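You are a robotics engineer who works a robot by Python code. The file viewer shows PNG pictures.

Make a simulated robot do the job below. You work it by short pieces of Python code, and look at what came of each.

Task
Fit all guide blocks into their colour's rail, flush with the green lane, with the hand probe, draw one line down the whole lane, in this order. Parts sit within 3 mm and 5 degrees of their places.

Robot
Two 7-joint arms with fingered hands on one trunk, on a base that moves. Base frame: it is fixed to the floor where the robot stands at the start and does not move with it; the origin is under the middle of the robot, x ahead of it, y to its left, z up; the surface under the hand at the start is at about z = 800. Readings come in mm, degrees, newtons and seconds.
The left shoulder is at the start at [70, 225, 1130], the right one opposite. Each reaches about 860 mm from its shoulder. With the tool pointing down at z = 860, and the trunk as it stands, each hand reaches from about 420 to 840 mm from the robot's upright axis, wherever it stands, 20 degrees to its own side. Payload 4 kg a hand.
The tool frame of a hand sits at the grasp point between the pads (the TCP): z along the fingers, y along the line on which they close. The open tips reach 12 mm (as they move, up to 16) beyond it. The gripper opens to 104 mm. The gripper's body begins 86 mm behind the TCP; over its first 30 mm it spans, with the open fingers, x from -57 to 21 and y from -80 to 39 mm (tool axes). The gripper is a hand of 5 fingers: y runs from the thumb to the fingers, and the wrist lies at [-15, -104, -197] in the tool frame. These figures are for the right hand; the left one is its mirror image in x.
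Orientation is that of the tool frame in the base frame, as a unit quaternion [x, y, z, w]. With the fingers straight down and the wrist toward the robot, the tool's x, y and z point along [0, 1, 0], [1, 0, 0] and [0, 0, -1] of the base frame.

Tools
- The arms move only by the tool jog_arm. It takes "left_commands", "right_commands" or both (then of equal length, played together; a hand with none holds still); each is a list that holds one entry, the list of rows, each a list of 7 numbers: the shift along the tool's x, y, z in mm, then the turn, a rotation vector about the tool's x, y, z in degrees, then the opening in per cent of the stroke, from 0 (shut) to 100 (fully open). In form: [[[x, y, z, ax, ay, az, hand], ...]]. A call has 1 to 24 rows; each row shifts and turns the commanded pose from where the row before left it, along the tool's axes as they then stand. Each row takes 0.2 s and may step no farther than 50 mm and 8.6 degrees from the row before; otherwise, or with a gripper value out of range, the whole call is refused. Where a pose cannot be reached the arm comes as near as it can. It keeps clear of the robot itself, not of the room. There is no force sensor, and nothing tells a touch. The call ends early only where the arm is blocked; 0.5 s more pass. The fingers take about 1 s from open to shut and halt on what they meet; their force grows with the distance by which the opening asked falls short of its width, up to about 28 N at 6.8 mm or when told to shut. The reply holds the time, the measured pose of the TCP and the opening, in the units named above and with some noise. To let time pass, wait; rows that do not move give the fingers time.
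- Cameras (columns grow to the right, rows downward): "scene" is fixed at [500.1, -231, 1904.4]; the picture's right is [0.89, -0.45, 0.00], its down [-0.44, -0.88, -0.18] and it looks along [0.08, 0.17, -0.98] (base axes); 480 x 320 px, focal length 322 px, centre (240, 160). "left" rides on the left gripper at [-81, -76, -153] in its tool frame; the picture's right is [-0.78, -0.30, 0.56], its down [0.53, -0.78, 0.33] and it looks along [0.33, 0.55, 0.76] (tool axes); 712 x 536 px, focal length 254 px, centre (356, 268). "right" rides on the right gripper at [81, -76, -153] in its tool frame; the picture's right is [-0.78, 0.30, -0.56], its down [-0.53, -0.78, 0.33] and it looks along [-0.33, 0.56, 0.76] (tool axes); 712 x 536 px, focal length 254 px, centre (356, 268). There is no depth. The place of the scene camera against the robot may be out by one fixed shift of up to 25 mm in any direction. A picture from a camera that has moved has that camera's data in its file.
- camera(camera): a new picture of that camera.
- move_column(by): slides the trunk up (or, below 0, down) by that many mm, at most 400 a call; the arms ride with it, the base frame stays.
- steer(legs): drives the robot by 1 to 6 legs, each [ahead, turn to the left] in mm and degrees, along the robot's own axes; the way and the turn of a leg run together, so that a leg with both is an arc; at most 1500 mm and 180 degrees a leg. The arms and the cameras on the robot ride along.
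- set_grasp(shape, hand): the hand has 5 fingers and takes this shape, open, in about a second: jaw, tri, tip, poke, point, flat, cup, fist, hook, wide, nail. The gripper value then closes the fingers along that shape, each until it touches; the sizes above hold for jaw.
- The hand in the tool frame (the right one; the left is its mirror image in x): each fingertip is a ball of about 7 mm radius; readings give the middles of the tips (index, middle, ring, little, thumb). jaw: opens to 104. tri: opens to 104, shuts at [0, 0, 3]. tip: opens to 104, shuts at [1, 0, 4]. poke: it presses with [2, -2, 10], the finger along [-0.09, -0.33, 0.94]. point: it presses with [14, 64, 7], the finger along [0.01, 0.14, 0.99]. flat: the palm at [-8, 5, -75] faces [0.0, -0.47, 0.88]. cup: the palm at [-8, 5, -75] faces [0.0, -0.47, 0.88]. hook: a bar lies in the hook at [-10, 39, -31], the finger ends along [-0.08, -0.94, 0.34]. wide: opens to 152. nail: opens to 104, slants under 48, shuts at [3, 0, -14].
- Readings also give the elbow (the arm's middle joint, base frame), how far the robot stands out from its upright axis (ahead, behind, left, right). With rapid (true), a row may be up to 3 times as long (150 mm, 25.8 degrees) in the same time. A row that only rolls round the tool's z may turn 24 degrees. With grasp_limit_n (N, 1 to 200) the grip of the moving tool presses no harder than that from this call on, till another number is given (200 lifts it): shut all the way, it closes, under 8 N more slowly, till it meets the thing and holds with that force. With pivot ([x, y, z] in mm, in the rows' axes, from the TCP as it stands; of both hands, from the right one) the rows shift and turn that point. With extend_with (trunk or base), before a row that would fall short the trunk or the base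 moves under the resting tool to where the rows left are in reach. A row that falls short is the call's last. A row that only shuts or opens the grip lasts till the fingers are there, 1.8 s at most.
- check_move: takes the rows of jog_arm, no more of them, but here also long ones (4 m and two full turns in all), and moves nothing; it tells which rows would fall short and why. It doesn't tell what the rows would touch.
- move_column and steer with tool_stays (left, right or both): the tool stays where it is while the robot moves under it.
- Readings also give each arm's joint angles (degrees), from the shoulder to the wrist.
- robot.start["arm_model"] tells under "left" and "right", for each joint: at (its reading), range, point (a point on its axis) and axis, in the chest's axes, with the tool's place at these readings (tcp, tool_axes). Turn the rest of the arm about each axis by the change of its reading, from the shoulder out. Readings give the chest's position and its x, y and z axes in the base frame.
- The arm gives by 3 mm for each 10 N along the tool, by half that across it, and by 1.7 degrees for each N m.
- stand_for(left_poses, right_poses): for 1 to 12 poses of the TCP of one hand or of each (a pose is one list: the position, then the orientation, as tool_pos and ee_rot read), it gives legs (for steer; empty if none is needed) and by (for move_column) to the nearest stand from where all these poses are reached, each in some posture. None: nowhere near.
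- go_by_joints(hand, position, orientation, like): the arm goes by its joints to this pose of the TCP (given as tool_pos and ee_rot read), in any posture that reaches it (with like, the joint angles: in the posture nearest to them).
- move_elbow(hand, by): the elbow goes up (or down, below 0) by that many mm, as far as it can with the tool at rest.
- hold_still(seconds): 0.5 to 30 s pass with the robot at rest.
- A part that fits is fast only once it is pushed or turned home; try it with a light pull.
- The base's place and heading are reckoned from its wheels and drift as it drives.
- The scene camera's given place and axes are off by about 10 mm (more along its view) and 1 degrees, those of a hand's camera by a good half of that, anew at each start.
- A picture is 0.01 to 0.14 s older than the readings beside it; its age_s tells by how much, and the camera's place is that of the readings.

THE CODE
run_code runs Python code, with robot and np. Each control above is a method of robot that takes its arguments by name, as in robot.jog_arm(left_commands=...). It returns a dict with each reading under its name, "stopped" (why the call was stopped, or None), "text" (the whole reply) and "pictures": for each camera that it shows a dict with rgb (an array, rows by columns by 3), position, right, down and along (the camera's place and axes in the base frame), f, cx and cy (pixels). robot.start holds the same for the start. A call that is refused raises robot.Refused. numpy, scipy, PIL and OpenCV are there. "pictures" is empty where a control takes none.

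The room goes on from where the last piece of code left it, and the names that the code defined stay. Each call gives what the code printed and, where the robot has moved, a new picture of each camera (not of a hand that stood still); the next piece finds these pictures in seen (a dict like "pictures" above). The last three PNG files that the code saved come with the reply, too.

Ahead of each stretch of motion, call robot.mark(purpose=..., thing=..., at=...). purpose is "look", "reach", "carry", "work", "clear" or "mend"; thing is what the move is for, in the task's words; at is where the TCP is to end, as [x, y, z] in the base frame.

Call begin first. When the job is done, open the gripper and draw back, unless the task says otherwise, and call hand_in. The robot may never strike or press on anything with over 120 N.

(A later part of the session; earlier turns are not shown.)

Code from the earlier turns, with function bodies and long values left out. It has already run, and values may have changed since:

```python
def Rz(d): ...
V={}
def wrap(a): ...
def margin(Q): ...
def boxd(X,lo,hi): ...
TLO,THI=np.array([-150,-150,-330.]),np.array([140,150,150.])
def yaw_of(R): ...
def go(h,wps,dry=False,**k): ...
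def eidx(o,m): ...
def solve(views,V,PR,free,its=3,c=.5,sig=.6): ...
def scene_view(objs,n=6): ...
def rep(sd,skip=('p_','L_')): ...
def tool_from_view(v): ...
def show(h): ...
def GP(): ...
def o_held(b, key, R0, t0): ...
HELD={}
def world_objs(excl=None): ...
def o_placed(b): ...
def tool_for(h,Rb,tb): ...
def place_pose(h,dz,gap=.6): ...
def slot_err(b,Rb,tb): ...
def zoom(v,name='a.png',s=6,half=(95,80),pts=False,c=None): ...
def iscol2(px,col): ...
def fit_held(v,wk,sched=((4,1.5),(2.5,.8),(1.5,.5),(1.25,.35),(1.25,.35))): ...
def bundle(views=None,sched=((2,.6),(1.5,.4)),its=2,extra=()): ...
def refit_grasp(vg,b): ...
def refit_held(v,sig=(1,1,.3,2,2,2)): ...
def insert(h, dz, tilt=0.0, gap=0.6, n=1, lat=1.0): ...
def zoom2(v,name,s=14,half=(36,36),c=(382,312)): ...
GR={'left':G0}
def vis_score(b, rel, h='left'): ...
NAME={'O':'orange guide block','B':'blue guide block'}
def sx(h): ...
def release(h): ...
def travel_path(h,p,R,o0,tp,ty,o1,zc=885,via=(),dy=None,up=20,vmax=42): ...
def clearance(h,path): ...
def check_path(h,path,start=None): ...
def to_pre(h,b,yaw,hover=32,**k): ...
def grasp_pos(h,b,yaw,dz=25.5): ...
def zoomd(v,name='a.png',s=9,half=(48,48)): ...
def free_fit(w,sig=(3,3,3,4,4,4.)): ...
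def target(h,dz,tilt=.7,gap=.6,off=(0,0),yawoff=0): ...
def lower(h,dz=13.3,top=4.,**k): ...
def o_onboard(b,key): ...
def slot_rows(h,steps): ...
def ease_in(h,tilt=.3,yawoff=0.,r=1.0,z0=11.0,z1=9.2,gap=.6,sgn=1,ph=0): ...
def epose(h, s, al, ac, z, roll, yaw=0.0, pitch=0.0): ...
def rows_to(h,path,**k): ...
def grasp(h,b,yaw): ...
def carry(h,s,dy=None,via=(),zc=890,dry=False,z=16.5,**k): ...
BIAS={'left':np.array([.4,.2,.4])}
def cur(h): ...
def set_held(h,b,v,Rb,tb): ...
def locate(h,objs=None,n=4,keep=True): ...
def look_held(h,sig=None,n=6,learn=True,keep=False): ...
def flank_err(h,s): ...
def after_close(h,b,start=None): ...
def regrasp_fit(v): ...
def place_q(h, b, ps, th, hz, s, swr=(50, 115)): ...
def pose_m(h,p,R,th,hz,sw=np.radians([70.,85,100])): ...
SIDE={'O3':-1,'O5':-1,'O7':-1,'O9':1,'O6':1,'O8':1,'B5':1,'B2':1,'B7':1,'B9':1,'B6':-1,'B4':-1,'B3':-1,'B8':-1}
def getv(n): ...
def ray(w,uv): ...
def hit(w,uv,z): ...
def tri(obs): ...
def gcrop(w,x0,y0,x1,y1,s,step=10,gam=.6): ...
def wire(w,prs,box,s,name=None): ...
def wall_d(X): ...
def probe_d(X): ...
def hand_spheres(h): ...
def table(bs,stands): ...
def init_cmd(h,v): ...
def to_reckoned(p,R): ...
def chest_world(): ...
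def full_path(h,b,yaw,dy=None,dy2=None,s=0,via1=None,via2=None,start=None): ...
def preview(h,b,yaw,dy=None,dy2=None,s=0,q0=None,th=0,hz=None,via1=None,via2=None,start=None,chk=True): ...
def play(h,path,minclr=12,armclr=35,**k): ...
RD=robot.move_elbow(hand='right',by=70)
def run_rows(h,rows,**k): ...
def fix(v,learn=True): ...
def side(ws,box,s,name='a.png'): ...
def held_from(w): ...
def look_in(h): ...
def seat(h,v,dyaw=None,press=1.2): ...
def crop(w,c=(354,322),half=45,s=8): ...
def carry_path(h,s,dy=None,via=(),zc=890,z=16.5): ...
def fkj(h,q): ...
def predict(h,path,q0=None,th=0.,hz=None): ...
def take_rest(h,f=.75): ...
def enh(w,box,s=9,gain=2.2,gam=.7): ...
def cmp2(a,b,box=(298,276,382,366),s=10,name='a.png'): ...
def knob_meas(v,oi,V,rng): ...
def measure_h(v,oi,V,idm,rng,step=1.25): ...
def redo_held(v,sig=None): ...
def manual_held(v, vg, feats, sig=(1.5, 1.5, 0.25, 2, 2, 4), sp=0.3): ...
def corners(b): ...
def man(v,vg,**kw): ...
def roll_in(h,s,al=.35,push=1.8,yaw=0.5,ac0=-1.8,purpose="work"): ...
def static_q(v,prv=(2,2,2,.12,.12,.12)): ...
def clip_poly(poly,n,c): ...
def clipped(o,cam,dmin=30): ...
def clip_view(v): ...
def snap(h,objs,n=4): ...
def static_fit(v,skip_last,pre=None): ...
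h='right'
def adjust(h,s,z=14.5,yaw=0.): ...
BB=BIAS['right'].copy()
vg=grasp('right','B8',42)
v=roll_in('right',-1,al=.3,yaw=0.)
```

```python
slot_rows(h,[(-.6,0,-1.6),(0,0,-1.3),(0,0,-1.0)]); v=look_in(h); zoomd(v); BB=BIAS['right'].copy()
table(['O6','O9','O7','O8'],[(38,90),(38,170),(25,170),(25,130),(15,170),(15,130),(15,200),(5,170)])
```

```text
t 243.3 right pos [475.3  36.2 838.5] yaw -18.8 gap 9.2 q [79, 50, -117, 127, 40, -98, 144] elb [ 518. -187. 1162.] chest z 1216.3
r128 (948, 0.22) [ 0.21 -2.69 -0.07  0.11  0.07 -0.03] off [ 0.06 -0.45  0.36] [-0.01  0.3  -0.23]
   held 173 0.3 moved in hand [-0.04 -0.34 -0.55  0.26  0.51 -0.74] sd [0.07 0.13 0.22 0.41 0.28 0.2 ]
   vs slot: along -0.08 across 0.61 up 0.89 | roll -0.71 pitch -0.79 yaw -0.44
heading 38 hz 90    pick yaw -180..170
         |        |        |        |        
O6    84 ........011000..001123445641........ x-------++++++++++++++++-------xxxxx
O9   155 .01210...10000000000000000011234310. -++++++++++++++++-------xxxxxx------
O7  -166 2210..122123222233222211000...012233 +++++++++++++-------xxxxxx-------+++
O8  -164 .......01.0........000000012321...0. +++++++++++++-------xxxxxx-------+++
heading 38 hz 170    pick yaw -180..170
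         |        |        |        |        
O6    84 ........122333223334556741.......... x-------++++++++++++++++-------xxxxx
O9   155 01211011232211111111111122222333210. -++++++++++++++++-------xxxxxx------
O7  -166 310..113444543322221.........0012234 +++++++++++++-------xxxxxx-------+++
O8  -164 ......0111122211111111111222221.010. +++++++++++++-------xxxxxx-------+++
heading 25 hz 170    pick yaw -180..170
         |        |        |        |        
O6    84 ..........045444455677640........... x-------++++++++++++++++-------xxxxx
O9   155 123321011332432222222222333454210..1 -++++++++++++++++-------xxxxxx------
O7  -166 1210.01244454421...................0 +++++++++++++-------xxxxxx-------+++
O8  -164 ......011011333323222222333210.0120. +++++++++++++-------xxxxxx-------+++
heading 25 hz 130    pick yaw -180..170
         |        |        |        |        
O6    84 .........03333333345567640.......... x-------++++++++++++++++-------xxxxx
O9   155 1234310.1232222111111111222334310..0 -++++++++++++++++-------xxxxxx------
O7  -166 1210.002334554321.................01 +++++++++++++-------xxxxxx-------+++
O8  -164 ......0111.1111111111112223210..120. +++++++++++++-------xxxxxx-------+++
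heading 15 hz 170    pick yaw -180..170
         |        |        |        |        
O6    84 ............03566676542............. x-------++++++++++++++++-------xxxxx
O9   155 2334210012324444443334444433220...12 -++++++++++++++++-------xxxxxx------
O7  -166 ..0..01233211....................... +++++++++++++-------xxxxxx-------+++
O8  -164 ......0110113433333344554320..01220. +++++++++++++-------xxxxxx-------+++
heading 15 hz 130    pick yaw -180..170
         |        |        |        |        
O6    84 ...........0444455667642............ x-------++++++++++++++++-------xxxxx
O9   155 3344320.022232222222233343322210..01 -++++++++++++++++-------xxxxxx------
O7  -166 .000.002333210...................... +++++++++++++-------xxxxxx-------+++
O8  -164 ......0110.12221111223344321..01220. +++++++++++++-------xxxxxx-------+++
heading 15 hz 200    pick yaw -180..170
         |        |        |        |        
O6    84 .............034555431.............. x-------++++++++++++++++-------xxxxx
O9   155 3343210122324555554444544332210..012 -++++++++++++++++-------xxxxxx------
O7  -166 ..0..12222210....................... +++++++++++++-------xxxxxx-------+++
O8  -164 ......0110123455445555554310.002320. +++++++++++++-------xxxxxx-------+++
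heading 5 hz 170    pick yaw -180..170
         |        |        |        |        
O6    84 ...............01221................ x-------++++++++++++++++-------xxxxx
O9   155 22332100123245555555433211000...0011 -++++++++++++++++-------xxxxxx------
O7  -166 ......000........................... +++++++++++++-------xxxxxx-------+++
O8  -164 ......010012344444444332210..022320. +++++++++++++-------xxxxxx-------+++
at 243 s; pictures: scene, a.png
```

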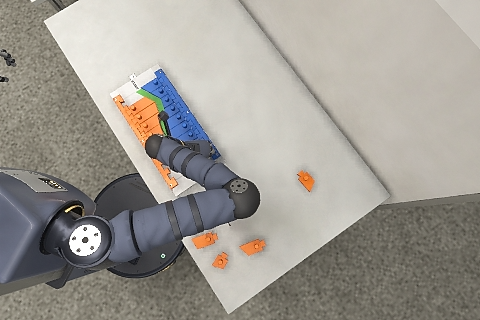

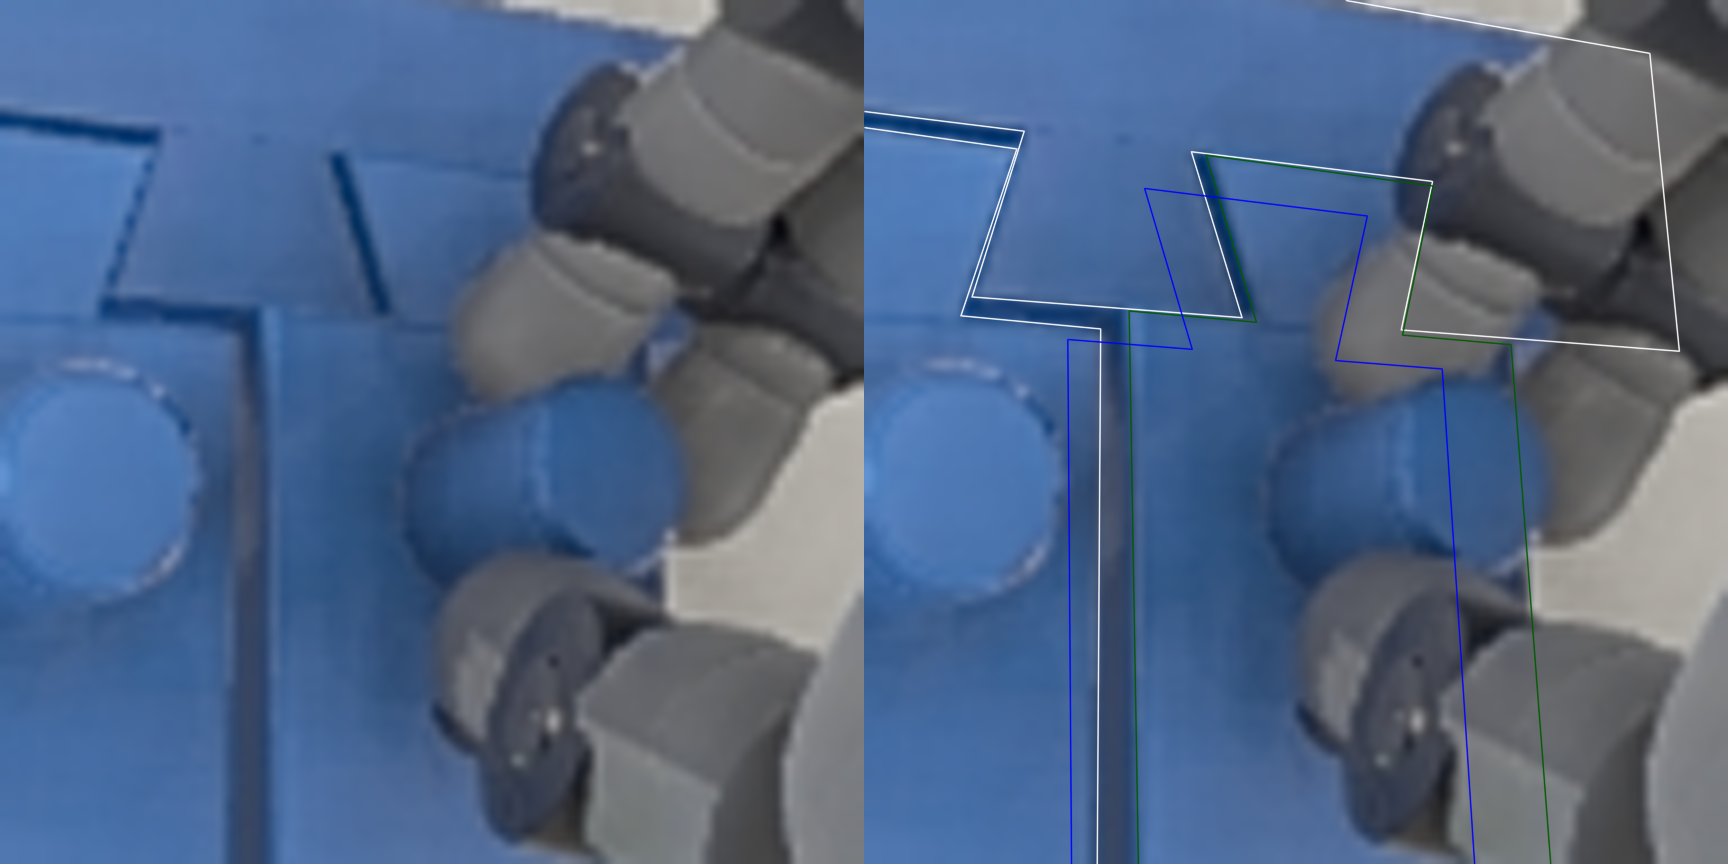

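```python
print(TLO,THI)
def body_clr(path,th,hz):
    HS=hand_spheres('right'); Rb=Rz(th); o=np.array([0,0,1130.+hz]); return round(min((boxd((q+HS[:,:3]@Q.T-o)@Rb,TLO,THI)-HS[:,3]).min() for q,Q,_ in path))
def chain(seq,th,hz,q0,start,verbose=True):
    q=np.array(q0,float); y=yaw_of(start[1]); ok=True
    for b,yaw,d2,via1,via2 in seq:
        P1,P2,d=full_path('right',b,yaw,yaw-y,d2,SIDE[b],via1,via2,start); F=predict('right',P1+P2,q,th,hz); n=len(P1)
        if verbose: print(' ',b,'pick',yaw,'place',round(yaw+d),'rel',round(float(wrap(yaw-V['p_'+b][2]))),'rows',n,len(P2),'probe',clearance('right',P1)[0],clearance('right',P2)[0],'arm',np.nanmin(F[:,10]).round(0),'body',body_clr(P1+P2,th,hz),'NAN%d'%np.isnan(F[:,0]).sum() if np.isnan(F).any() else '','pick',F[n-1,:7].round(0),'place',F[-2,:7].round(0),'marg',np.nanmin(margin(F[:,:7]),0).round(0))
        if np.isnan(F[-1]).any(): return
        q=F[-1,:7]; start=(P2[-1][0],P2[-1][1]); y=yaw+d
q0=RD['right_joint angles']; p,R=cur('right')
for th,hz in ((25,170),(20,170),(25,200),(20,200),(30,170)):
    Q=Rz(th-38.7); st=(Q@(p+[0,0,30])+[0,0,hz-88],Q@R); print(th,hz,st[0].round(0))
    chain([('O7',-65,194,[(560,-120,960),(560,-270,900)],[(470,-310,890),(335,-260,890),(320,-100,890),(317,295,890)]),
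           ('O9',-45,155,[(320,295,890),(330,-100,890),(355,-275,888)],[(355,-275,890),(335,-100,890),(348,60,890)]),
           ('O6',20,84,None,None),('O8',-55,196,[(345,20,888),(345,-190,888)],[(345,-190,890),(345,-20,890)])],th,hz,q0,st)
```

```text
[-150. -150. -330.] [140. 150. 150.]
25 170 [472. -76. 950.]
  O7 pick -65 place 129 rel 120 rows 12 29 probe 23 38 arm 23.0 body 9 NAN8 pick [  70.   76. -125.  110.   35.  -74.  152.] place [  85.  -10. -138.   69.    2.   17.   80.] marg [ 72.   6.   2.   2. 118.  13.  20.]
  O9 pick -45 place 110 rel 102 rows 25 24 probe 35 31 arm 110.0 body 2 NAN18 pick [  68.   81. -145.  129.    4.  -78.  162.] place [  93.   20. -145.  110.   40.  -11.   41.] marg [ 71.   7.   2.   2. 124.  31.  10.]
  O6 pick 20 place 104 rel 97 rows 16 16 probe 63 50 arm 75.0 body 84  pick [  78.   52. -132.   58.  103.   -7.   16.] place [  87.   35. -137.  116.   42.  -21.   30.] marg [ 71.  52.   2.  24.  61.  94. 127.]
  O8 pick -55 place 141 rel 133 rows 23 29 probe 27 24 arm 73.0 body 13 NAN20 pick [  53.   66. -121.  130.   20.  -95.  170.] place [  85.   38. -132.  106.  114.  -33.  -71.] marg [75. 61.  2.  2. 47. 13.  2.]
20 170 [ 464. -117.  950.]
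  O7 pick -65 place 129 rel 120 rows 12 29 probe 8 38 arm 23.0 body 8 NAN10 pick [  70.   70. -122.  108.   36.  -76.  149.] place [  84.  -18. -141.   63.    8.   22.   76.] marg [ 72.   5.   2.   2. 115.  13.  23.]
25 200 [472. -76. 980.]
  O7 pick -65 place 129 rel 120 rows 12 29 probe 23 38 arm 23.0 body 9  pick [  66.   72. -125.  105.   34.  -71.  155.] place [  79.  -11. -138.   63.   -2.   18.   79.] marg [ 77.   6.   2.   3. 118.  13.  17.]
  O9 pick -45 place 110 rel 102 rows 25 24 probe 35 31 arm 111.0 body 2  pick [  62.   74. -143.  123.    4.  -77.  167.] place [  88.   20. -144.  106.   35.  -11.   43.] marg [ 76.   7.   2.   4. 129.  24.   5.]
  O6 pick 20 place 104 rel 97 rows 16 16 probe 63 50 arm 75.0 body 84  pick [  68.   50. -121.   52.  108.   -8.    4.] place [  81.   34. -136.  111.   39.  -20.   30.] marg [ 78.  52.   3.  28.  56.  95. 112.]
  O8 pick -55 place 141 rel 133 rows 23 29 probe 27 24 arm 74.0 body 13  pick [ 20.  66. -87. 124.  12. -96. 158.] place [  80.   37. -131.  102.  113.  -32.  -73.] marg [81. 60.  3.  4. 48. 12. 14.]
20 200 [ 464. -117.  980.]
  O7 pick -65 place 129 rel 120 rows 12 29 probe 23 38 arm 23.0 body 8 NAN3 pick [  66.   66. -122.  103.   35.  -73.  152.] place [  78.  -18. -140.   57.    2.   23.   78.] marg [ 77.   5.   2.   4. 117.  13.  20.]
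30 170 [477. -35. 950.]
  O7 pick -65 place 129 rel 120 rows 12 29 probe 23 38 arm 23.0 body -2 NAN10 pick [  71.   82. -129.  112.   33.  -72.  155.] place [  86.   -4. -138.   75.    4.   13.   77.] marg [ 72.  12.   2.   2. 118.  13.  17.]
  O9 pick -45 place 110 rel 102 rows 25 24 probe 35 31 arm 110.0 body -2 NAN21 pick [  63.   85. -145.  129.    0.  -78.  166.] place [  92.   28. -144.  114.   33.  -14.   45.] marg [ 71.  13.   2.   2. 131.  33.   6.]
  O6 pick 20 place 104 rel 97 rows 16 16 probe 63 50 arm 75.0 body 74  pick [  81.   58. -139.   62.   94.   -3.   28.] place [  84.   43. -135.  119.   38.  -24.   31.] marg [ 70.  60.   2.  21.  70.  91. 126.]
  O8 pick -55 place 141 rel 133 rows 23 29 probe 27 24 arm 74.0 body 5 NAN24 pick [  38.   72. -109.  131.   17.  -95.  170.] place [  86.   44. -135.  110.  111.  -30.  -69.] marg [76. 66.  2.  2. 49. 14.  2.]
at 243 s; pictures: none, as the robot has not moved
```

```python
_cw=chest_world
def with_base(x,y,th,hz):
    global chest_world
    chest_world=lambda:(np.array([x,y,1130.+hz]),Rz(th))
def real_base():
    global chest_world
    chest_world=_cw
def body_clr(path):
    HS=hand_spheres('right'); o,Rb=chest_world(); return round(min((boxd((q+HS[:,:3]@Q.T-o)@Rb,TLO,THI)-HS[:,3]).min() for q,Q,_ in path))
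def chain(seq,q0,start,verbose=True):
    q=np.array(q0,float); y=yaw_of(start[1]); out=[]
    for b,yaw,d2,via1,via2 in seq:
        P1,P2,d=full_path('right',b,yaw,yaw-y,d2,SIDE[b],via1,via2,start); F=predict('right',P1+P2,q); n=len(P1)
        if verbose: print(' ',b,'pick',yaw,'place',round(yaw+d),'rel',round(float(wrap(yaw-V['p_'+b][2]))),'rows',n,len(P2),'probe',clearance('right',P1)[0],clearance('right',P2)[0],'arm',np.nanmin(F[:,10]).round(0),'body',body_clr(P1+P2),'NAN%d'%np.isnan(F[:,0]).sum() if np.isnan(F).any() else '','pick',F[n-1,:7].round(0),'place',F[-2,:7].round(0),'marg',np.nanmin(margin(F[:,:7]),0).round(0))
        if np.isnan(F[-1]).any(): return None,None
        q=F[-1,:7]; start=(P2[-1][0],P2[-1][1]); y=yaw+d
    return q,start
q0=RD['right_joint angles']; p,R=cur('right')
for yaw in (10,30,40,50,60):
    q1,s1=chain([('O6',yaw,84,None,None)],q0,(p,R))
```

```text
O6 pick 10 place 94 rel 87 rows 12 16 probe 79 48 arm 65.0 body 47  pick [  87.   85. -123.   83.   57.  -25.   55.] place [  83.   66. -122.  138.   38.  -42.   35.] marg [ 75.  47.  24.   3. 103.  15.  29.]
  O6 pick 30 place 114 rel 107 rows 12 16 probe 74 54 arm 69.0 body 80  pick [  86.   85. -123.   76.  107.  -17.   -9.] place [  85.   66. -121.  132.   67.  -36.   -4.] marg [75. 48. 24.  9. 57. 15. 29.]
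  O6 pick 40 place 124 rel 117 rows 12 16 probe 73 60 arm 74.0 body 100  pick [  84.   83. -122.   71.  134.  -22.  -43.] place [  88.   63. -123.  129.   82.  -36.  -23.] marg [74. 49. 23. 11. 30. 15. 29.]
  O6 pick 50 place 134 rel 127 rows 12 16 probe 71 66 arm 80.0 body 121  pick [  82.   81. -121.   65.  149.  -29.  -65.] place [  89.   61. -124.  126.   94.  -38.  -41.] marg [74. 51. 23. 11. 15. 15. 29.]
  O6 pick 60 place 144 rel 137 rows 14 16 probe 71 68 arm 79.0 body 142  pick [  80.   79. -120.   58.  158.  -38.  -80.] place [  90.   58. -123.  122.  103.  -42.  -55.] marg [74. 52. 24. 10.  6. 15. 29.]
at 243 s; pictures: none, as the robot has not moved
```

```python
q1,s1=chain([('O6',40,84,None,None)],q0,(p,R))
def arc(back,turn,x0=-0.5,y0=-0.6,th0=38.7):
    a=np.radians(turn); ch=-back*(np.sinc(a/2/np.pi)); m=np.radians(th0+turn/2); return x0+ch*np.cos(m),y0+ch*np.sin(m),th0+turn
def ride(st,b1,dz):
    x,y,th=b1; Q=Rz(th-38.7); return Q@(st[0]+[0.5,0.6,50])+[x,y,dz],Q@st[1]
SEQ=lambda y9,y8,y7:[('O9',y9,155,None,[(358,-275,890),(340,-100,890),(348,60,890)]),('O8',y8,196,[(345,60,888),(345,-190,888)],[(345,-190,890),(345,-20,890)]),
      ('O7',y7,194,[(345,-20,890),(335,-200,890),(380,-300,890),(460,-323,890)],[(460,-323,890),(380,-300,890),(330,-200,890),(317,295,890)])]
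for back,turn,hz in ((100,0,90),(140,0,90),(100,-15,90),(120,-15,130),(140,-10,90)):
    b1=arc(back,turn); with_base(*b1,hz); st=ride(s1,b1,hz-90); print(back,turn,hz,np.round(b1),st[0].round(0))
    chain(SEQ(-40,-55,-60),q1,st)
real_base()
```

```text
O6 pick 40 place 124 rel 117 rows 12 16 probe 73 60 arm 74.0 body 100  pick [  84.   83. -122.   71.  134.  -22.  -43.] place [  88.   63. -123.  129.   82.  -36.  -23.] marg [74. 49. 23. 11. 30. 15. 29.]
100 0 90 [-79. -63.  39.] [278.   1. 887.]
  O9 pick -40 place 115 rel 107 rows 24 24 probe 40 27 arm 102.0 body 72 NAN33 pick [nan nan nan nan nan nan nan] place [ 102.   40. -138.  109.  106.  -21.  -26.] marg [ 59.  55.   2.   2.  57.  73. 109.]
  O8 pick -55 place 141 rel 133 rows 25 29 probe 27 24 arm 69.0 body 75 NAN32 pick [  85.   79. -138.  138.   37.  -95.  169.] place [  97.   53. -131.  106.  124.  -43.  -74.] marg [59. 54.  3.  3. 38. 17.  3.]
  O7 pick -60 place 134 rel 125 rows 29 29 probe 25 41 arm 25.0 body 74 NAN23 pick [ 107.   96. -145.  115.   40.  -82.  136.] place [  77.   13. -102.   65.  122.  -41.  -65.] marg [38.  5.  2.  3. 38. 20. 36.]
140 0 90 [-110.  -88.   39.] [247. -24. 887.]
  O9 pick -40 place 115 rel 107 rows 24 24 probe 51 27 arm 120.0 body 80 NAN42 pick [nan nan nan nan nan nan nan] place [nan nan nan nan nan nan nan] marg [ 61.  50.   2.   2.  73.  79. 139.]
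100 -15 90 [-86. -52.  24.] [275. -83. 887.]
  O9 pick -40 place 115 rel 107 rows 22 24 probe 50 27 arm 94.0 body 84 NAN19 pick [  95.   83. -145.  133.   22.  -81.  138.] place [  94.   25. -125.   95.  115.  -31.  -40.] marg [58. 48.  2.  2. 48. 27. 34.]
  O8 pick -55 place 141 rel 133 rows 25 29 probe 27 24 arm 66.0 body 86 NAN15 pick [  95.   54. -143.  130.   47.  -89.  168.] place [  90.   34. -120.   93.  126.  -52.  -78.] marg [59. 53.  2.  2. 36. 22.  4.]
  O7 pick -60 place 134 rel 125 rows 29 29 probe 25 41 arm 25.0 body 84 NAN10 pick [ 101.   65. -142.  107.   51.  -74.  141.] place [  87.  -19. -142.   40.    6.   46.   81.] marg [51.  3.  2.  2. 36. 31. 31.]
120 -15 130 [-103.  -63.   24.] [258. -93. 927.]
  O9 pick -40 place 115 rel 107 rows 22 24 probe 53 27 arm 96.0 body 88  pick [  68.   77. -121.  125.   21.  -79.  139.] place [  87.   23. -122.   86.  116.  -32.  -46.] marg [65. 46.  3.  4. 46. 30. 33.]
  O8 pick -55 place 141 rel 133 rows 25 29 probe 27 24 arm 67.0 body 102  pick [  52.   61.  -96.  121.   33. -100.  150.] place [  82.   31. -115.   83.  124.  -54.  -82.] marg [68. 51.  7.  6. 38.  8. 22.]
  O7 pick -60 place 134 rel 125 rows 29 29 probe 25 41 arm 25.0 body 97 NAN4 pick [  81.   64. -123.   98.   47.  -75.  138.] place [nan nan nan nan nan nan nan] marg [66.  7.  3.  2. 38. 33. 34.]
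140 -10 90 [-117.  -78.   29.] [245. -77. 887.]
  O9 pick -40 place 115 rel 107 rows 23 24 probe 53 27 arm 93.0 body 87 NAN16 pick [  97.   84. -145.  131.   25.  -81.  138.] place [  92.   29. -123.   91.  118.  -34.  -43.] marg [58. 49.  2.  2. 45. 27. 34.]
  O8 pick -55 place 141 rel 133 rows 25 29 probe 27 24 arm 66.0 body 110 NAN4 pick [  70.   66. -110.  127.   42.  -99.  155.] place [  89.   36. -119.   88.  128.  -54.  -80.] marg [58. 57.  2.  2. 34. 10. 17.]
  O7 pick -60 place 134 rel 125 rows 29 29 probe 25 41 arm 25.0 body 105 NAN8 pick [ 102.   67. -143.  103.   53.  -74.  141.] place [ 71. -13. -88.  25. 120. -61. -85.] marg [49.  7.  2.  3. 34. 30. 31.]
at 243 s; pictures: none, as the robot has not moved
```

```python
vA=[(510,10,886),(590,-110,890),(585,-270,890),(535,-318,886)]; vB=[(535,-318,890),(590,-270,890),(595,-110,890),(480,120,890),(340,305,890)]
for yaw,d2 in ((-90,194),(-70,194),(-50,194),(-30,194),(0,194),(120,-166),(140,-166),(160,-166)):
    chain([('O7',yaw,d2,vA,vB)],q0,(p,R))
print()
for back,turn,hz in ((0,-20,200),(0,-25,220),(60,-15,200),(60,-25,200),(100,-20,180),(100,-30,180),(100,-20,220)):
    b1=arc(back,turn); with_base(*b1,hz); st=ride(s1,b1,hz-90); print(back,turn,hz,np.round(b1),st[0].round(0))
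    chain(SEQ(-40,-55,-60)[:2],q1,st)
real_base()
```

```text
O7 pick -90 place 104 rel 95 rows 15 29 probe 19 31 arm 19.0 body 142  pick [  85.  104. -126.  119.   51.  -88.  157.] place [  84.   21. -116.  103.   41.  -26.   48.] marg [ 77.  38.  21.  11. 107.  15.  15.]
  O7 pick -70 place 124 rel 115 rows 15 29 probe 21 36 arm 21.0 body 142  pick [  86.  110. -130.  125.   36.  -82.  142.] place [  89.   18. -122.   96.   91.  -15.  -11.] marg [72. 32. 17. 12. 65. 15. 29.]
  O7 pick -50 place 144 rel 135 rows 15 29 probe 28 42 arm 34.0 body 142  pick [  88.  118. -133.  127.   23.  -72.  125.] place [  76.   20. -102.   88.  108.  -38.  -55.] marg [80. 24. 14. 10. 54. 15. 29.]
  O7 pick -30 place 164 rel 155 rows 15 29 probe 9 28 arm 62.0 body 142  pick [  90.  127. -134.  127.   15.  -57.  103.] place [ 70.  16. -91.  79. 109. -59. -77.] marg [79. 17. 13. 10. 53. 15. 29.]
  O7 pick 0 place 194 rel -175 rows 15 29 probe 30 44 arm 75.0 body 142 NAN11 pick [  90.  135. -131.  122.   25.  -30.   64.] place [nan nan nan nan nan nan nan] marg [  6.   2.  16.  11. 101.  15.  29.]
  O7 pick 120 place -46 rel -55 rows 21 26 probe 46 47 arm 74.0 body 142 NAN1 pick [  99.  113. -130.   85.  125.  -75. -123.] place [nan nan nan nan nan nan nan] marg [71.  8. 17.  9. 36.  2.  5.]
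  O7 pick 140 place -26 rel -35 rows 23 26 probe 45 46 arm 74.0 body 141  pick [  97.  106. -130.   84.  122.  -81. -136.] place [  73.   -6. -101.   82.   56. -108.  157.] marg [71. 12. 17.  8. 34.  2. 15.]
  O7 pick 160 place -6 rel -15 rows 26 26 probe 45 51 arm 74.0 body 140  pick [  94.  102. -129.   85.  116.  -85. -147.] place [  67.   -1.  -97.   91.   39. -108.  139.] marg [71. 18. 18.  8. 33.  2. 25.]

0 -20 200 [-0. -1. 19.] [356. -63. 997.]
  O9 pick -40 place 115 rel 107 rows 22 24 probe 2 27 arm 93.0 body 18  pick [ 24.  77. -94. 122.  -1. -76. 144.] place [  87.   13. -142.   99.   90.  -10.  -15.] marg [77. 36.  5.  6. 68. 34. 28.]
  O8 pick -55 place 141 rel 133 rows 25 29 probe 27 24 arm 73.0 body 20  pick [ 12.  59. -72. 122.   8. -99. 144.] place [  78.   30. -126.   97.  114.  -38.  -75.] marg [78. 41.  6.  5. 47.  9. 28.]
0 -25 220 [-0. -1. 14.] [ 350.  -93. 1017.]
  O9 pick -40 place 115 rel 107 rows 22 24 probe 8 27 arm 106.0 body 30  pick [ 14.  70. -79. 117.  -1. -76. 134.] place [  82.    9. -138.   92.  102.  -14.  -32.] marg [77. 32.  9. 10. 59. 34. 38.]
  O8 pick -55 place 141 rel 133 rows 25 29 probe 27 24 arm 73.0 body 24  pick [  9.  52. -66. 116.   3. -98. 135.] place [  74.   23. -123.   89.  114.  -41.  -79.] marg [75. 38.  6. 11. 47.  9. 37.]
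60 -15 200 [-52. -32.  24.] [309. -62. 997.]
  O9 pick -40 place 115 rel 107 rows 23 24 probe 32 27 arm 106.0 body 64  pick [ 26.  76. -91. 119.   6. -76. 144.] place [  84.   20. -134.   91.  110.  -17.  -39.] marg [77. 43.  9.  9. 52. 34. 28.]
  O8 pick -55 place 141 rel 133 rows 25 29 probe 27 24 arm 73.0 body 57  pick [ 21.  60. -76. 118.  15. -98. 147.] place [  77.   32. -123.   88.  120.  -42.  -82.] marg [78. 50.  3.  9. 41. 10. 25.]
60 -25 200 [-54. -27.  14.] [ 296. -120.  997.]
  O9 pick -40 place 115 rel 107 rows 21 24 probe 47 27 arm 102.0 body 84  pick [ 29.  68. -85. 116.   8. -78. 129.] place [  78.   12. -125.   82.  112.  -28.  -48.] marg [77. 35. 15. 10. 50. 31. 43.]
  O8 pick -55 place 141 rel 133 rows 25 29 probe 27 24 arm 75.0 body 71 NAN27 pick [ -15.  -20.   12.  113.  134.   71. -125.] place [  83.   14. -134.   79.  140.  -42.  -95.] marg [41.  2.  3. 14.  4. 37. 10.]
100 -20 180 [-88. -48.  19.] [ 269. -110.  977.]
  O9 pick -40 place 115 rel 107 rows 21 24 probe 53 27 arm 103.0 body 88  pick [ 40.  71. -94. 117.  14. -79. 133.] place [  82.   15. -126.   80.  121.  -29.  -53.] marg [74. 38.  5. 10. 42. 31. 39.]
  O8 pick -55 place 141 rel 133 rows 25 29 probe 27 24 arm 70.0 body 95  pick [ 36.  54. -83. 113.  22. -99. 142.] place [  75.   24. -115.   76.  121.  -53.  -86.] marg [76. 43.  8. 13. 40.  9. 30.]
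100 -30 180 [-91. -40.   9.] [ 250. -163.  977.]
  O9 pick -40 place 115 rel 107 rows 20 24 probe 53 27 arm 96.0 body 96  pick [ 40.  60. -87. 112.  14. -80. 121.] place [  73.    6. -113.   69.  112.  -42.  -56.] marg [77. 29. 21. 10. 50. 29. 51.]
  O8 pick -55 place 141 rel 133 rows 25 29 probe 27 24 arm 69.0 body 118  pick [  39.   43.  -82.  107.   19. -100.  132.] place [  73.   11. -112.   64.  121.  -61.  -91.] marg [77. 34.  9. 19. 41.  8. 40.]
100 -20 220 [-88. -48.  19.] [ 269. -110. 1017.]
  O9 pick -40 place 115 rel 107 rows 22 24 probe 53 27 arm 99.0 body 88  pick [ 19.  65. -73. 110.   8. -77. 128.] place [  69.   17. -113.   74.  106.  -36.  -52.] marg [77. 40. 22. 10. 54. 32. 44.]
  O8 pick -55 place 141 rel 133 rows 25 29 probe 27 24 arm 73.0 body 95  pick [ 21.  48. -67. 106.  12. -97. 133.] place [  70.   21. -114.   70.  121.  -53.  -90.] marg [82. 44.  7. 19. 40. 10. 39.]
at 243 s; pictures: none, as the robot has not moved
```

```python
real_base()
robot.mark(purpose="work",thing=NAME['B'],at=place_pose('right',0)[0].tolist())
slot_rows('right',[(0,0,-1.7)])
v=to_pre('right','O6',40); zoom(v,'a.png',4,(140,110),True)
```

```text
t 244.0 right pos [475.9  36.2 836.1] yaw -18.7 gap 9.3 q [79, 50, -117, 127, 40, -98, 144] elb [ 515. -187. 1163.] chest z 1217.4
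12 rows, clearance probe/wall (73, 150) arm 82 forecast q [  90.   87. -121.   74.  122.  -26.  -34.]
t 249.0 right pos [ 752.1 -201.4  855.8] yaw 39.3 gap 31.2 q [81, 87, -113, 75, 121, -25, -33] elb [ 427. -367. 1208.] chest z 1220.1
r129 (145, 0.21) [-1.22 -0.88  0.04 -0.    0.   -0.  ] off [-1.    1.21 -3.01] [-0.16 -0.42 -0.19]
block moved [ 0.  0. -0.] {}
at 249 s; pictures: scene, right, a.png
```

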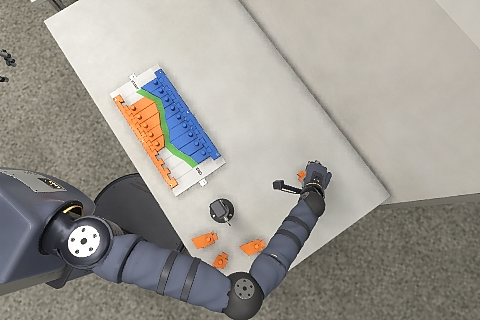

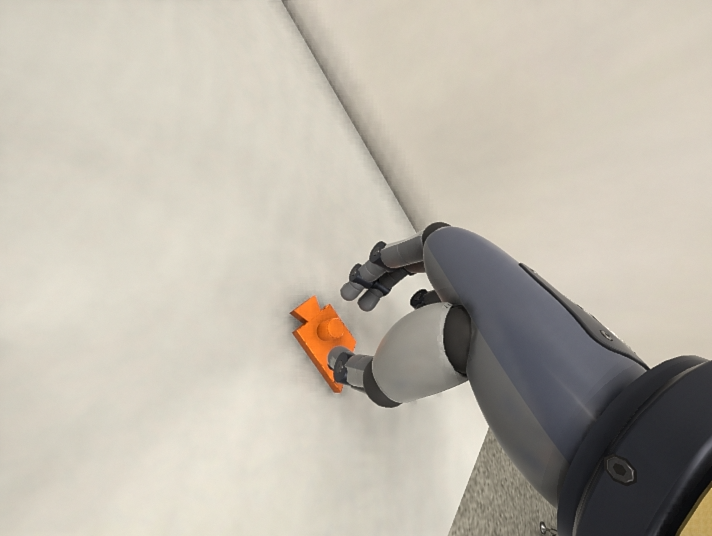

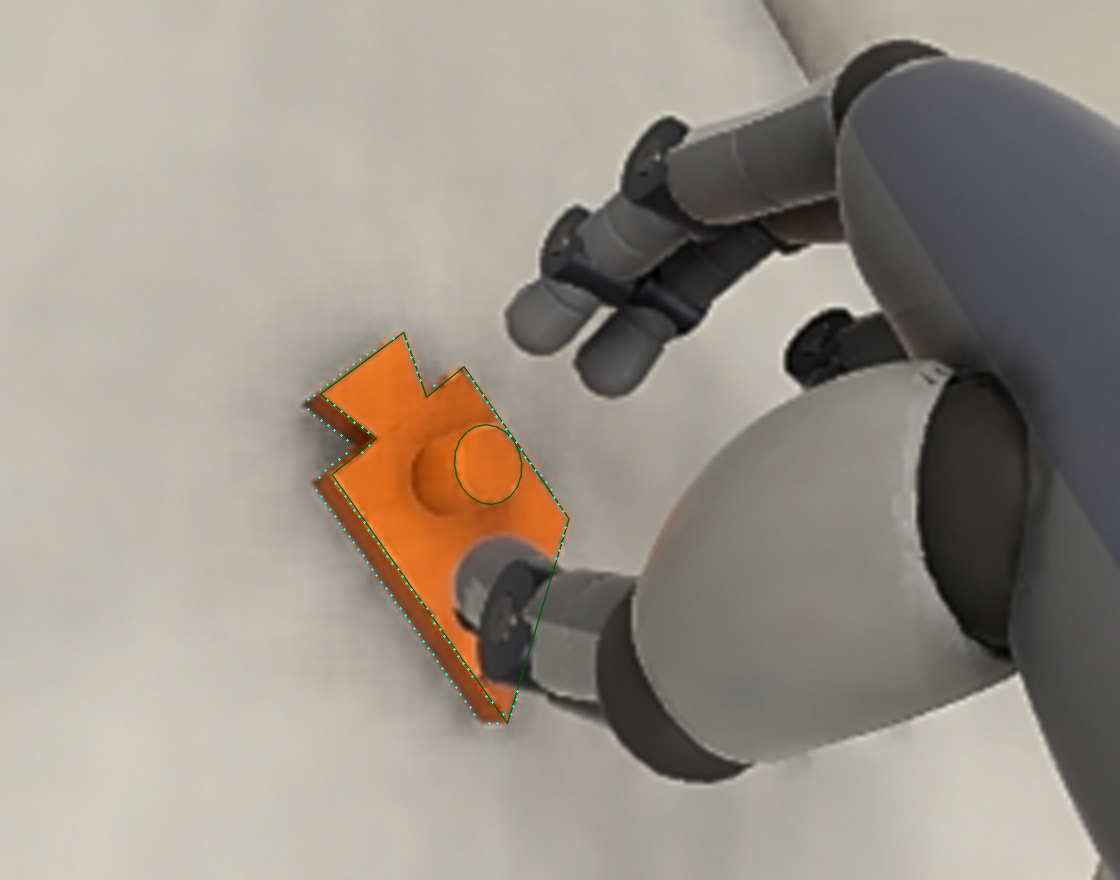

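```python
take_rest('right',.4)
vg=grasp('right','O6',40); zoom(vg,'a.png',7,(80,80),True)
```

```text
rest [-0.44  0.54 -1.61] bias [-0.05  0.86 -0.39]
t 251.0 right pos [ 752.6 -202.5  826.3] yaw 39.2 gap 9.6 q [75, 83, -112, 70, 132, -22, -42] elb [ 438. -359. 1200.] chest z 1220.1
   tips [8.4, 12.0, 3.6] [-8.2, 11.3, 2.9] [0.1, -9.9, 1.8]
   fit 271 0.55 knob in tool [0.79 1.18 3.81] sd z 0.43
r131 (0, 0) [-0.17 -0.17  0.02  0.08 -0.07  0.  ] off [ 0.98  0.94 -0.23] [ 0.19 -0.03 -0.27] shifted by [ 1.5   1.5  -2.34]
at 251 s; pictures: scene, right, a.png
```

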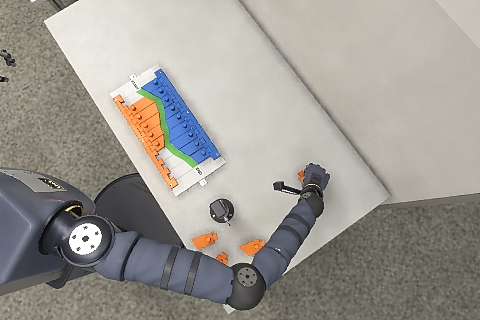

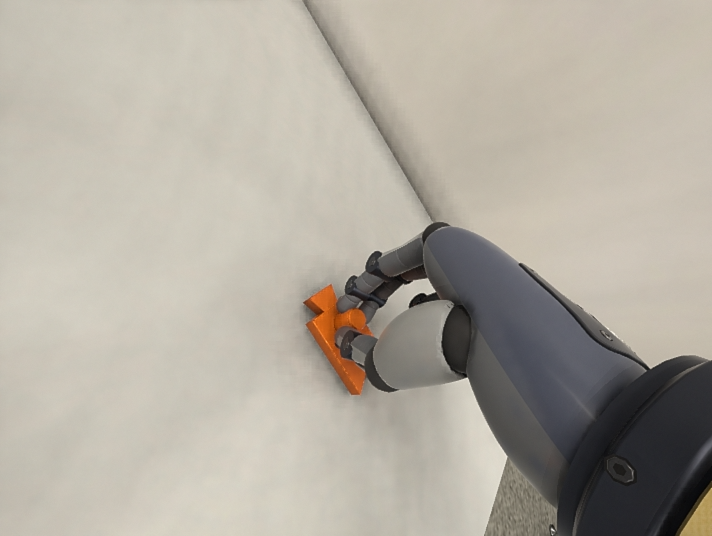

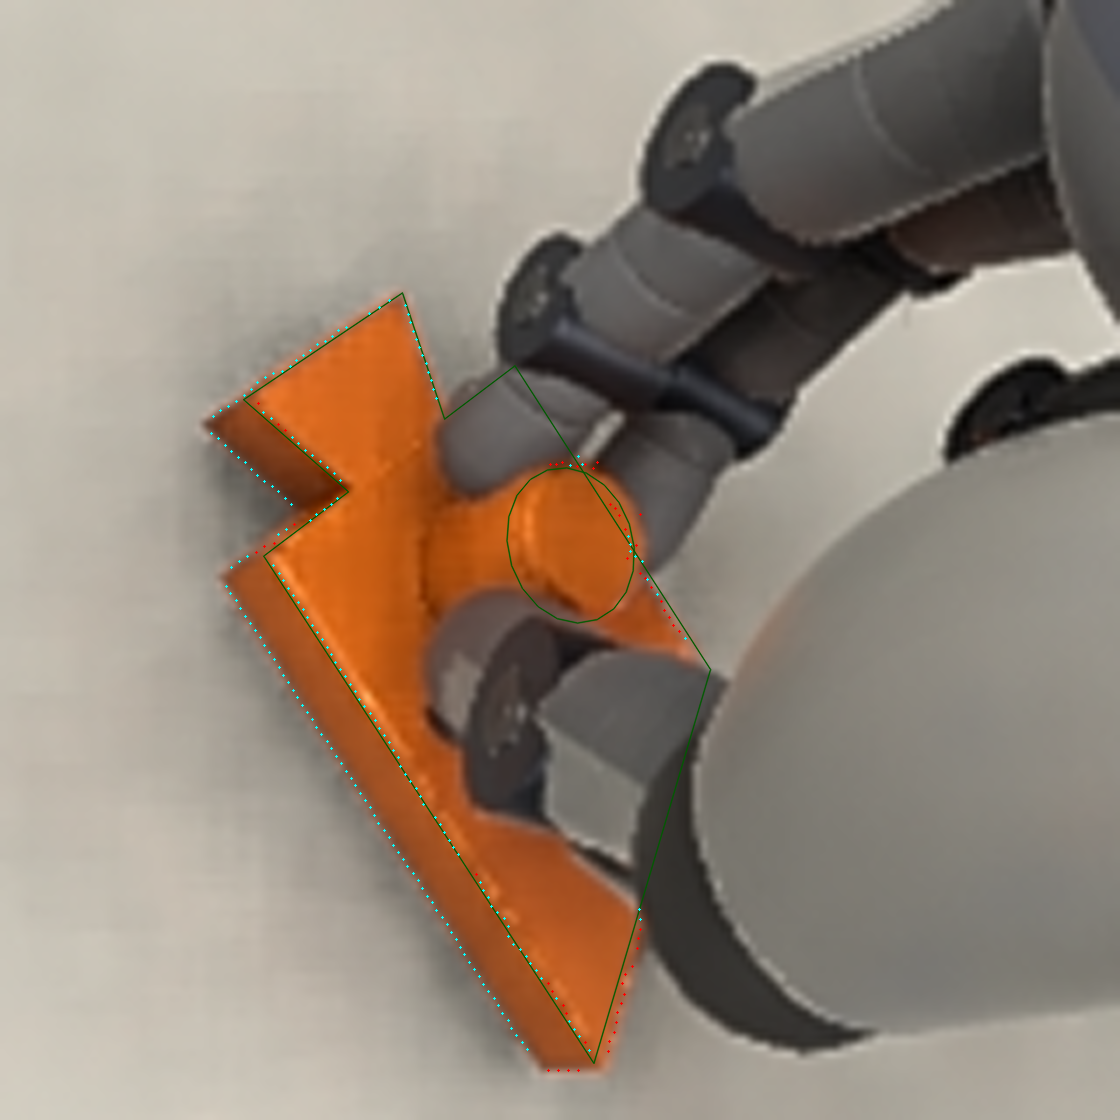

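```python
vg.err=refit_held(vg,(2,2,2,3,3,3)); GR[h]=HELD[h]; print('knob in tool',HELD[h][2]+HELD[h][1]@GP())
BIAS['right']=np.array([-.5,1.2,0.])
v=carry('right',1,z=17); cmp2(vg,v,box=(296,276,384,400),s=8)
```

```text
held 275 0.24 moved in hand [-0.12  0.12  1.15 -0.94  2.51 -0.35] sd [0.14 0.08 0.23 0.27 0.28 0.16]
   vs slot: along 373.37 across -296.34 up -8.40 | roll -2.45 pitch 1.66 yaw -87.36
knob in tool [0.95 1.17 2.65]
16 rows, clearance probe/wall (66, 150) arm 92 forecast q [  79.   66. -113.  127.   87.  -38.  -34.]
t 255.4 right pos [360.8  62.3 853.1] yaw 126.4 gap 10.9 q [78, 66, -113, 127, 87, -38, -34] elb [ 489. -276. 1183.] chest z 1220.1
r132 (590, 0.28) [-2.8   1.17 -0.65 -0.05 -0.22 -0.05] off [ 0.84  2.26 -0.28] [ 0.24 -0.28 -0.24]
   held 206 0.46 moved in hand [ 1.6   1.13  0.03 -0.83  1.65  1.35] sd [0.09 0.12 0.2  0.35 0.4  0.22]
   vs slot: along 2.80 across 1.36 up 18.32 | roll -7.39 pitch 1.36 yaw 1.19
   low flank: along 2.59 toward low side 1.14 height 17.27
at 255 s; pictures: scene, right, a.png
```

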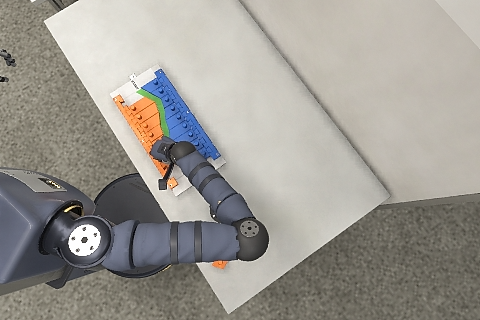

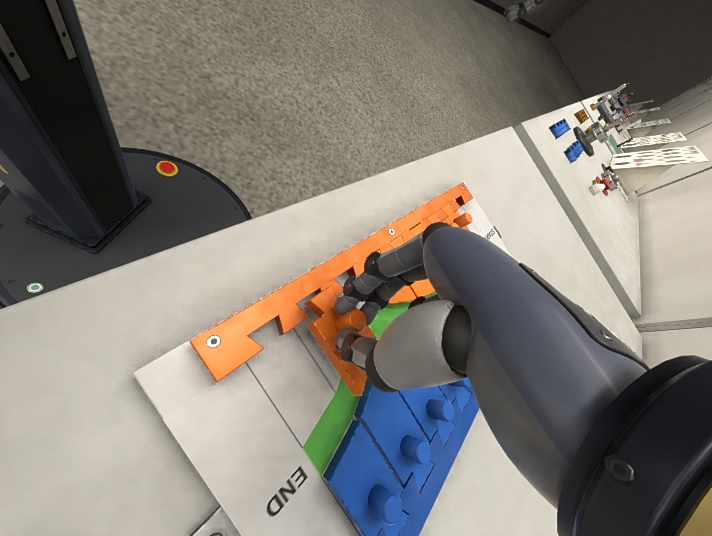

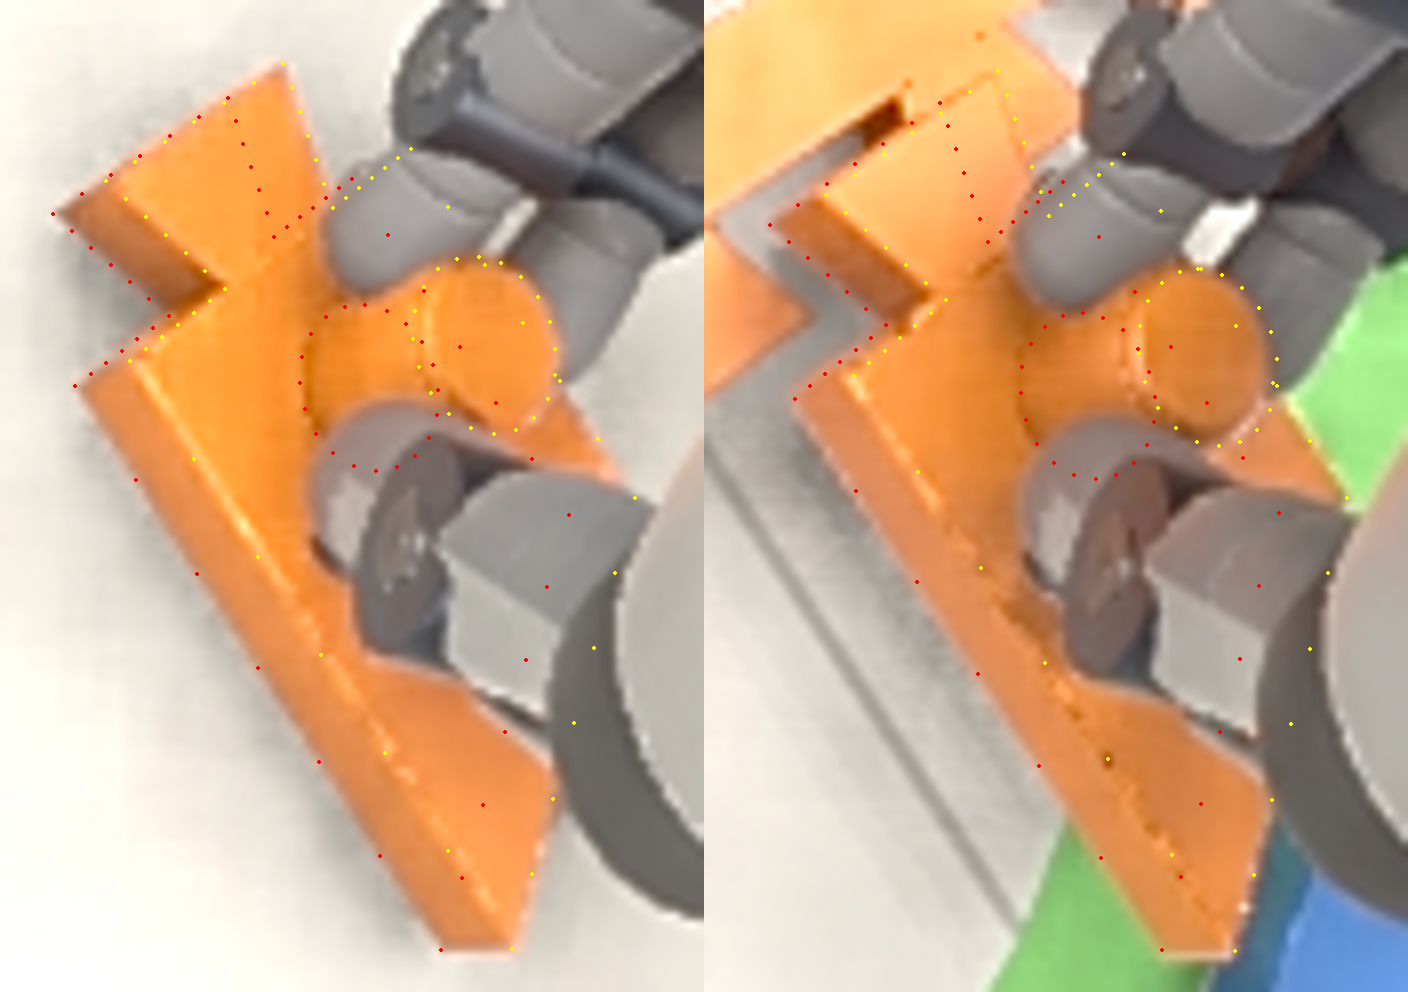

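```python
man(v,vg,dm0=(1.5,1.75),dm1=(1.0,1.9),dp1=(.75,1.25),nm1=(.5,1.25),sm0=(1.1,1.5),sm1=(1,1.25),em0=(1.6,.4),em1=(1.4,.4),k=(.45,1.6)); flank_err(h,1); take_rest(h,.4)
v0=v; v=adjust('right',1,z=14.5); cmp2(vg,v,box=(296,276,384,400),s=8)
```

```text
manual [ 1.11  0.29 -0.23  1.84 -0.06  0.57] res px [-0.4 -0.3 -0.3 -0.2  0.2 -0.2  0.4  0.2  0.1 -0.1 -0.2  0.4  0.1 -0.  -0.   0.3  0.1 -0.1  0.1 -0.1]
   vs slot: along 2.89 across 1.68 up 17.40 | roll -4.98 pitch -0.65 yaw 0.29
   low flank: along 2.85 toward low side 1.61 height 16.49
rest [ 0.33  0.9  -0.11] bias [ 0.14  2.92 -0.21]
t 256.0 right pos [359.3  60.6 851.1] yaw 126.0 gap 11.0 q [78, 65, -113, 127, 86, -39, -32] elb [ 494. -272. 1183.] chest z 1220.1
r133 (588, 0.25) [-3.01  1.13 -0.52 -0.05 -0.18 -0.07] off [-0.05  0.81 -0.07] [ 0.23 -0.03 -0.18]
   held 224 0.56 moved in hand [-0.02  0.6   0.15 -1.08  1.6   0.73] sd [0.1  0.12 0.21 0.32 0.33 0.18]
   vs slot: along -0.20 across -1.11 up 16.66 | roll -9.44 pitch 2.00 yaw 0.68
   low flank: along -0.33 toward low side -1.30 height 15.34
at 256 s; pictures: scene, a.png
```

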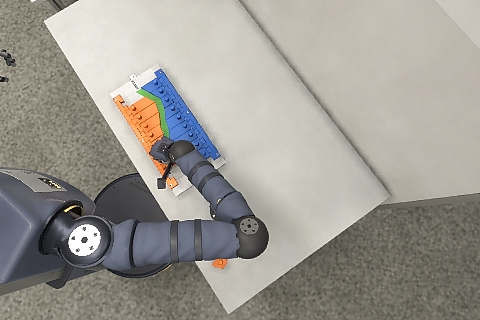

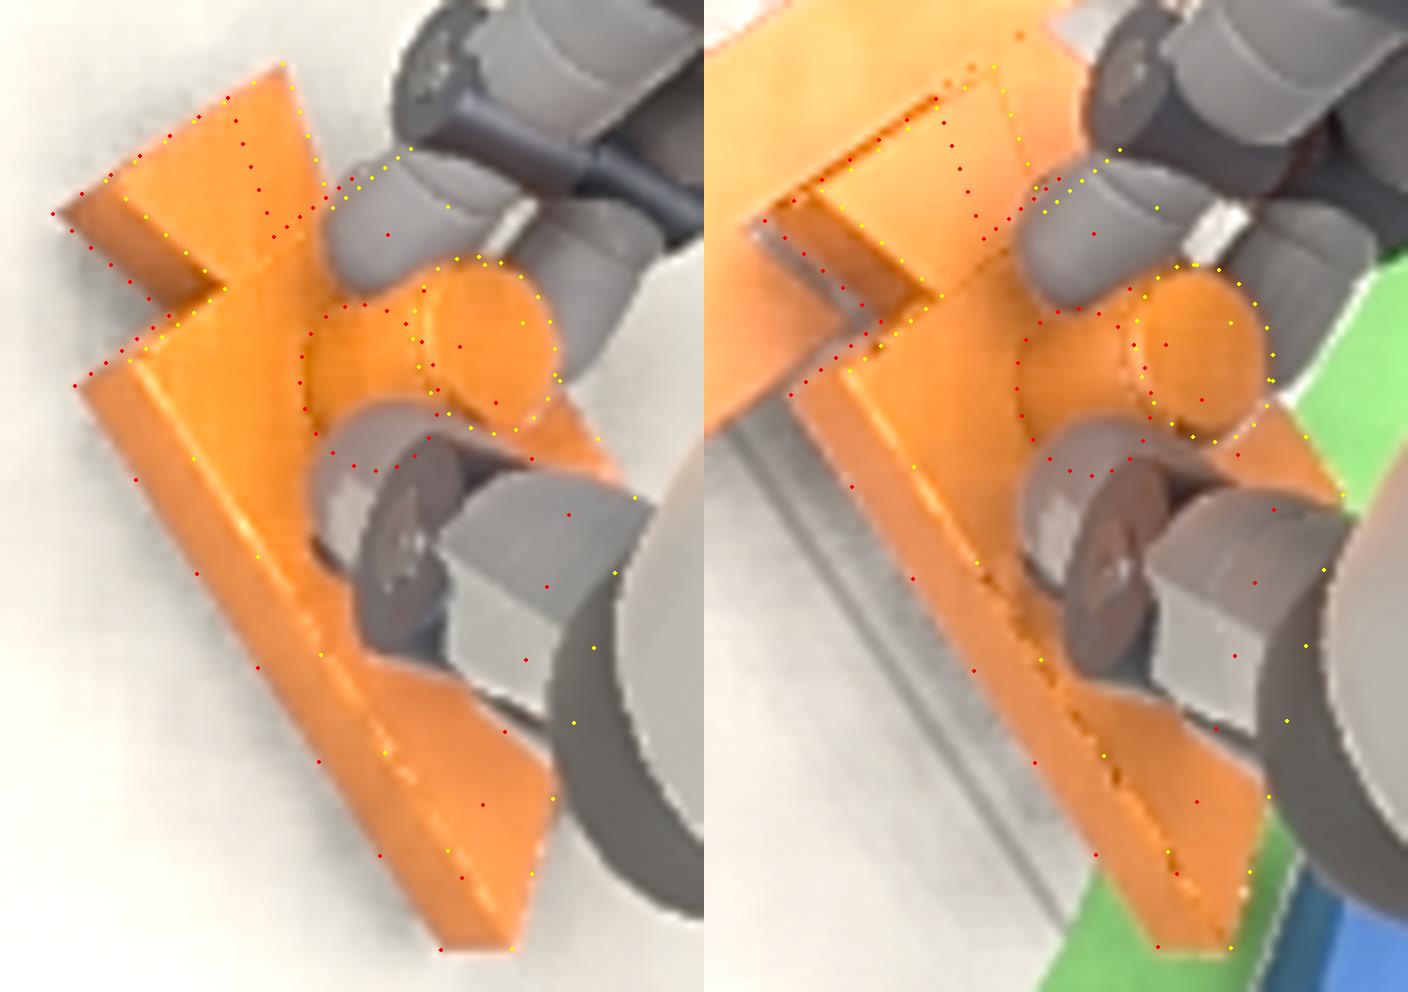

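```python
HA=HELD[h]
man(v,vg,dm0=(.8,1.25),dm1=(.5,1.5),dp1=(.4,.8),nm1=(.2,.9),sm0=(.75,1.0),sm1=(.5,.8),em0=(1.25,0),em1=(.95,-.1),k=(0,1.2)); flank_err(h,1); zoomd(v)
```

```text
manual [ 0.69  0.09 -0.21  1.91  0.03  0.63] res px [-0.1 -0.2 -0.3 -0.2  0.1 -0.2  0.2  0.1  0.  -0.  -0.2  0.5  0.  -0.1 -0.   0.3  0.1 -0.2  0.1 -0.2]
   vs slot: along -0.04 across -0.69 up 15.64 | roll -6.71 pitch 0.03 yaw -0.12
   low flank: along -0.02 toward low side -0.74 height 14.52
at 256 s; pictures: a.png
```

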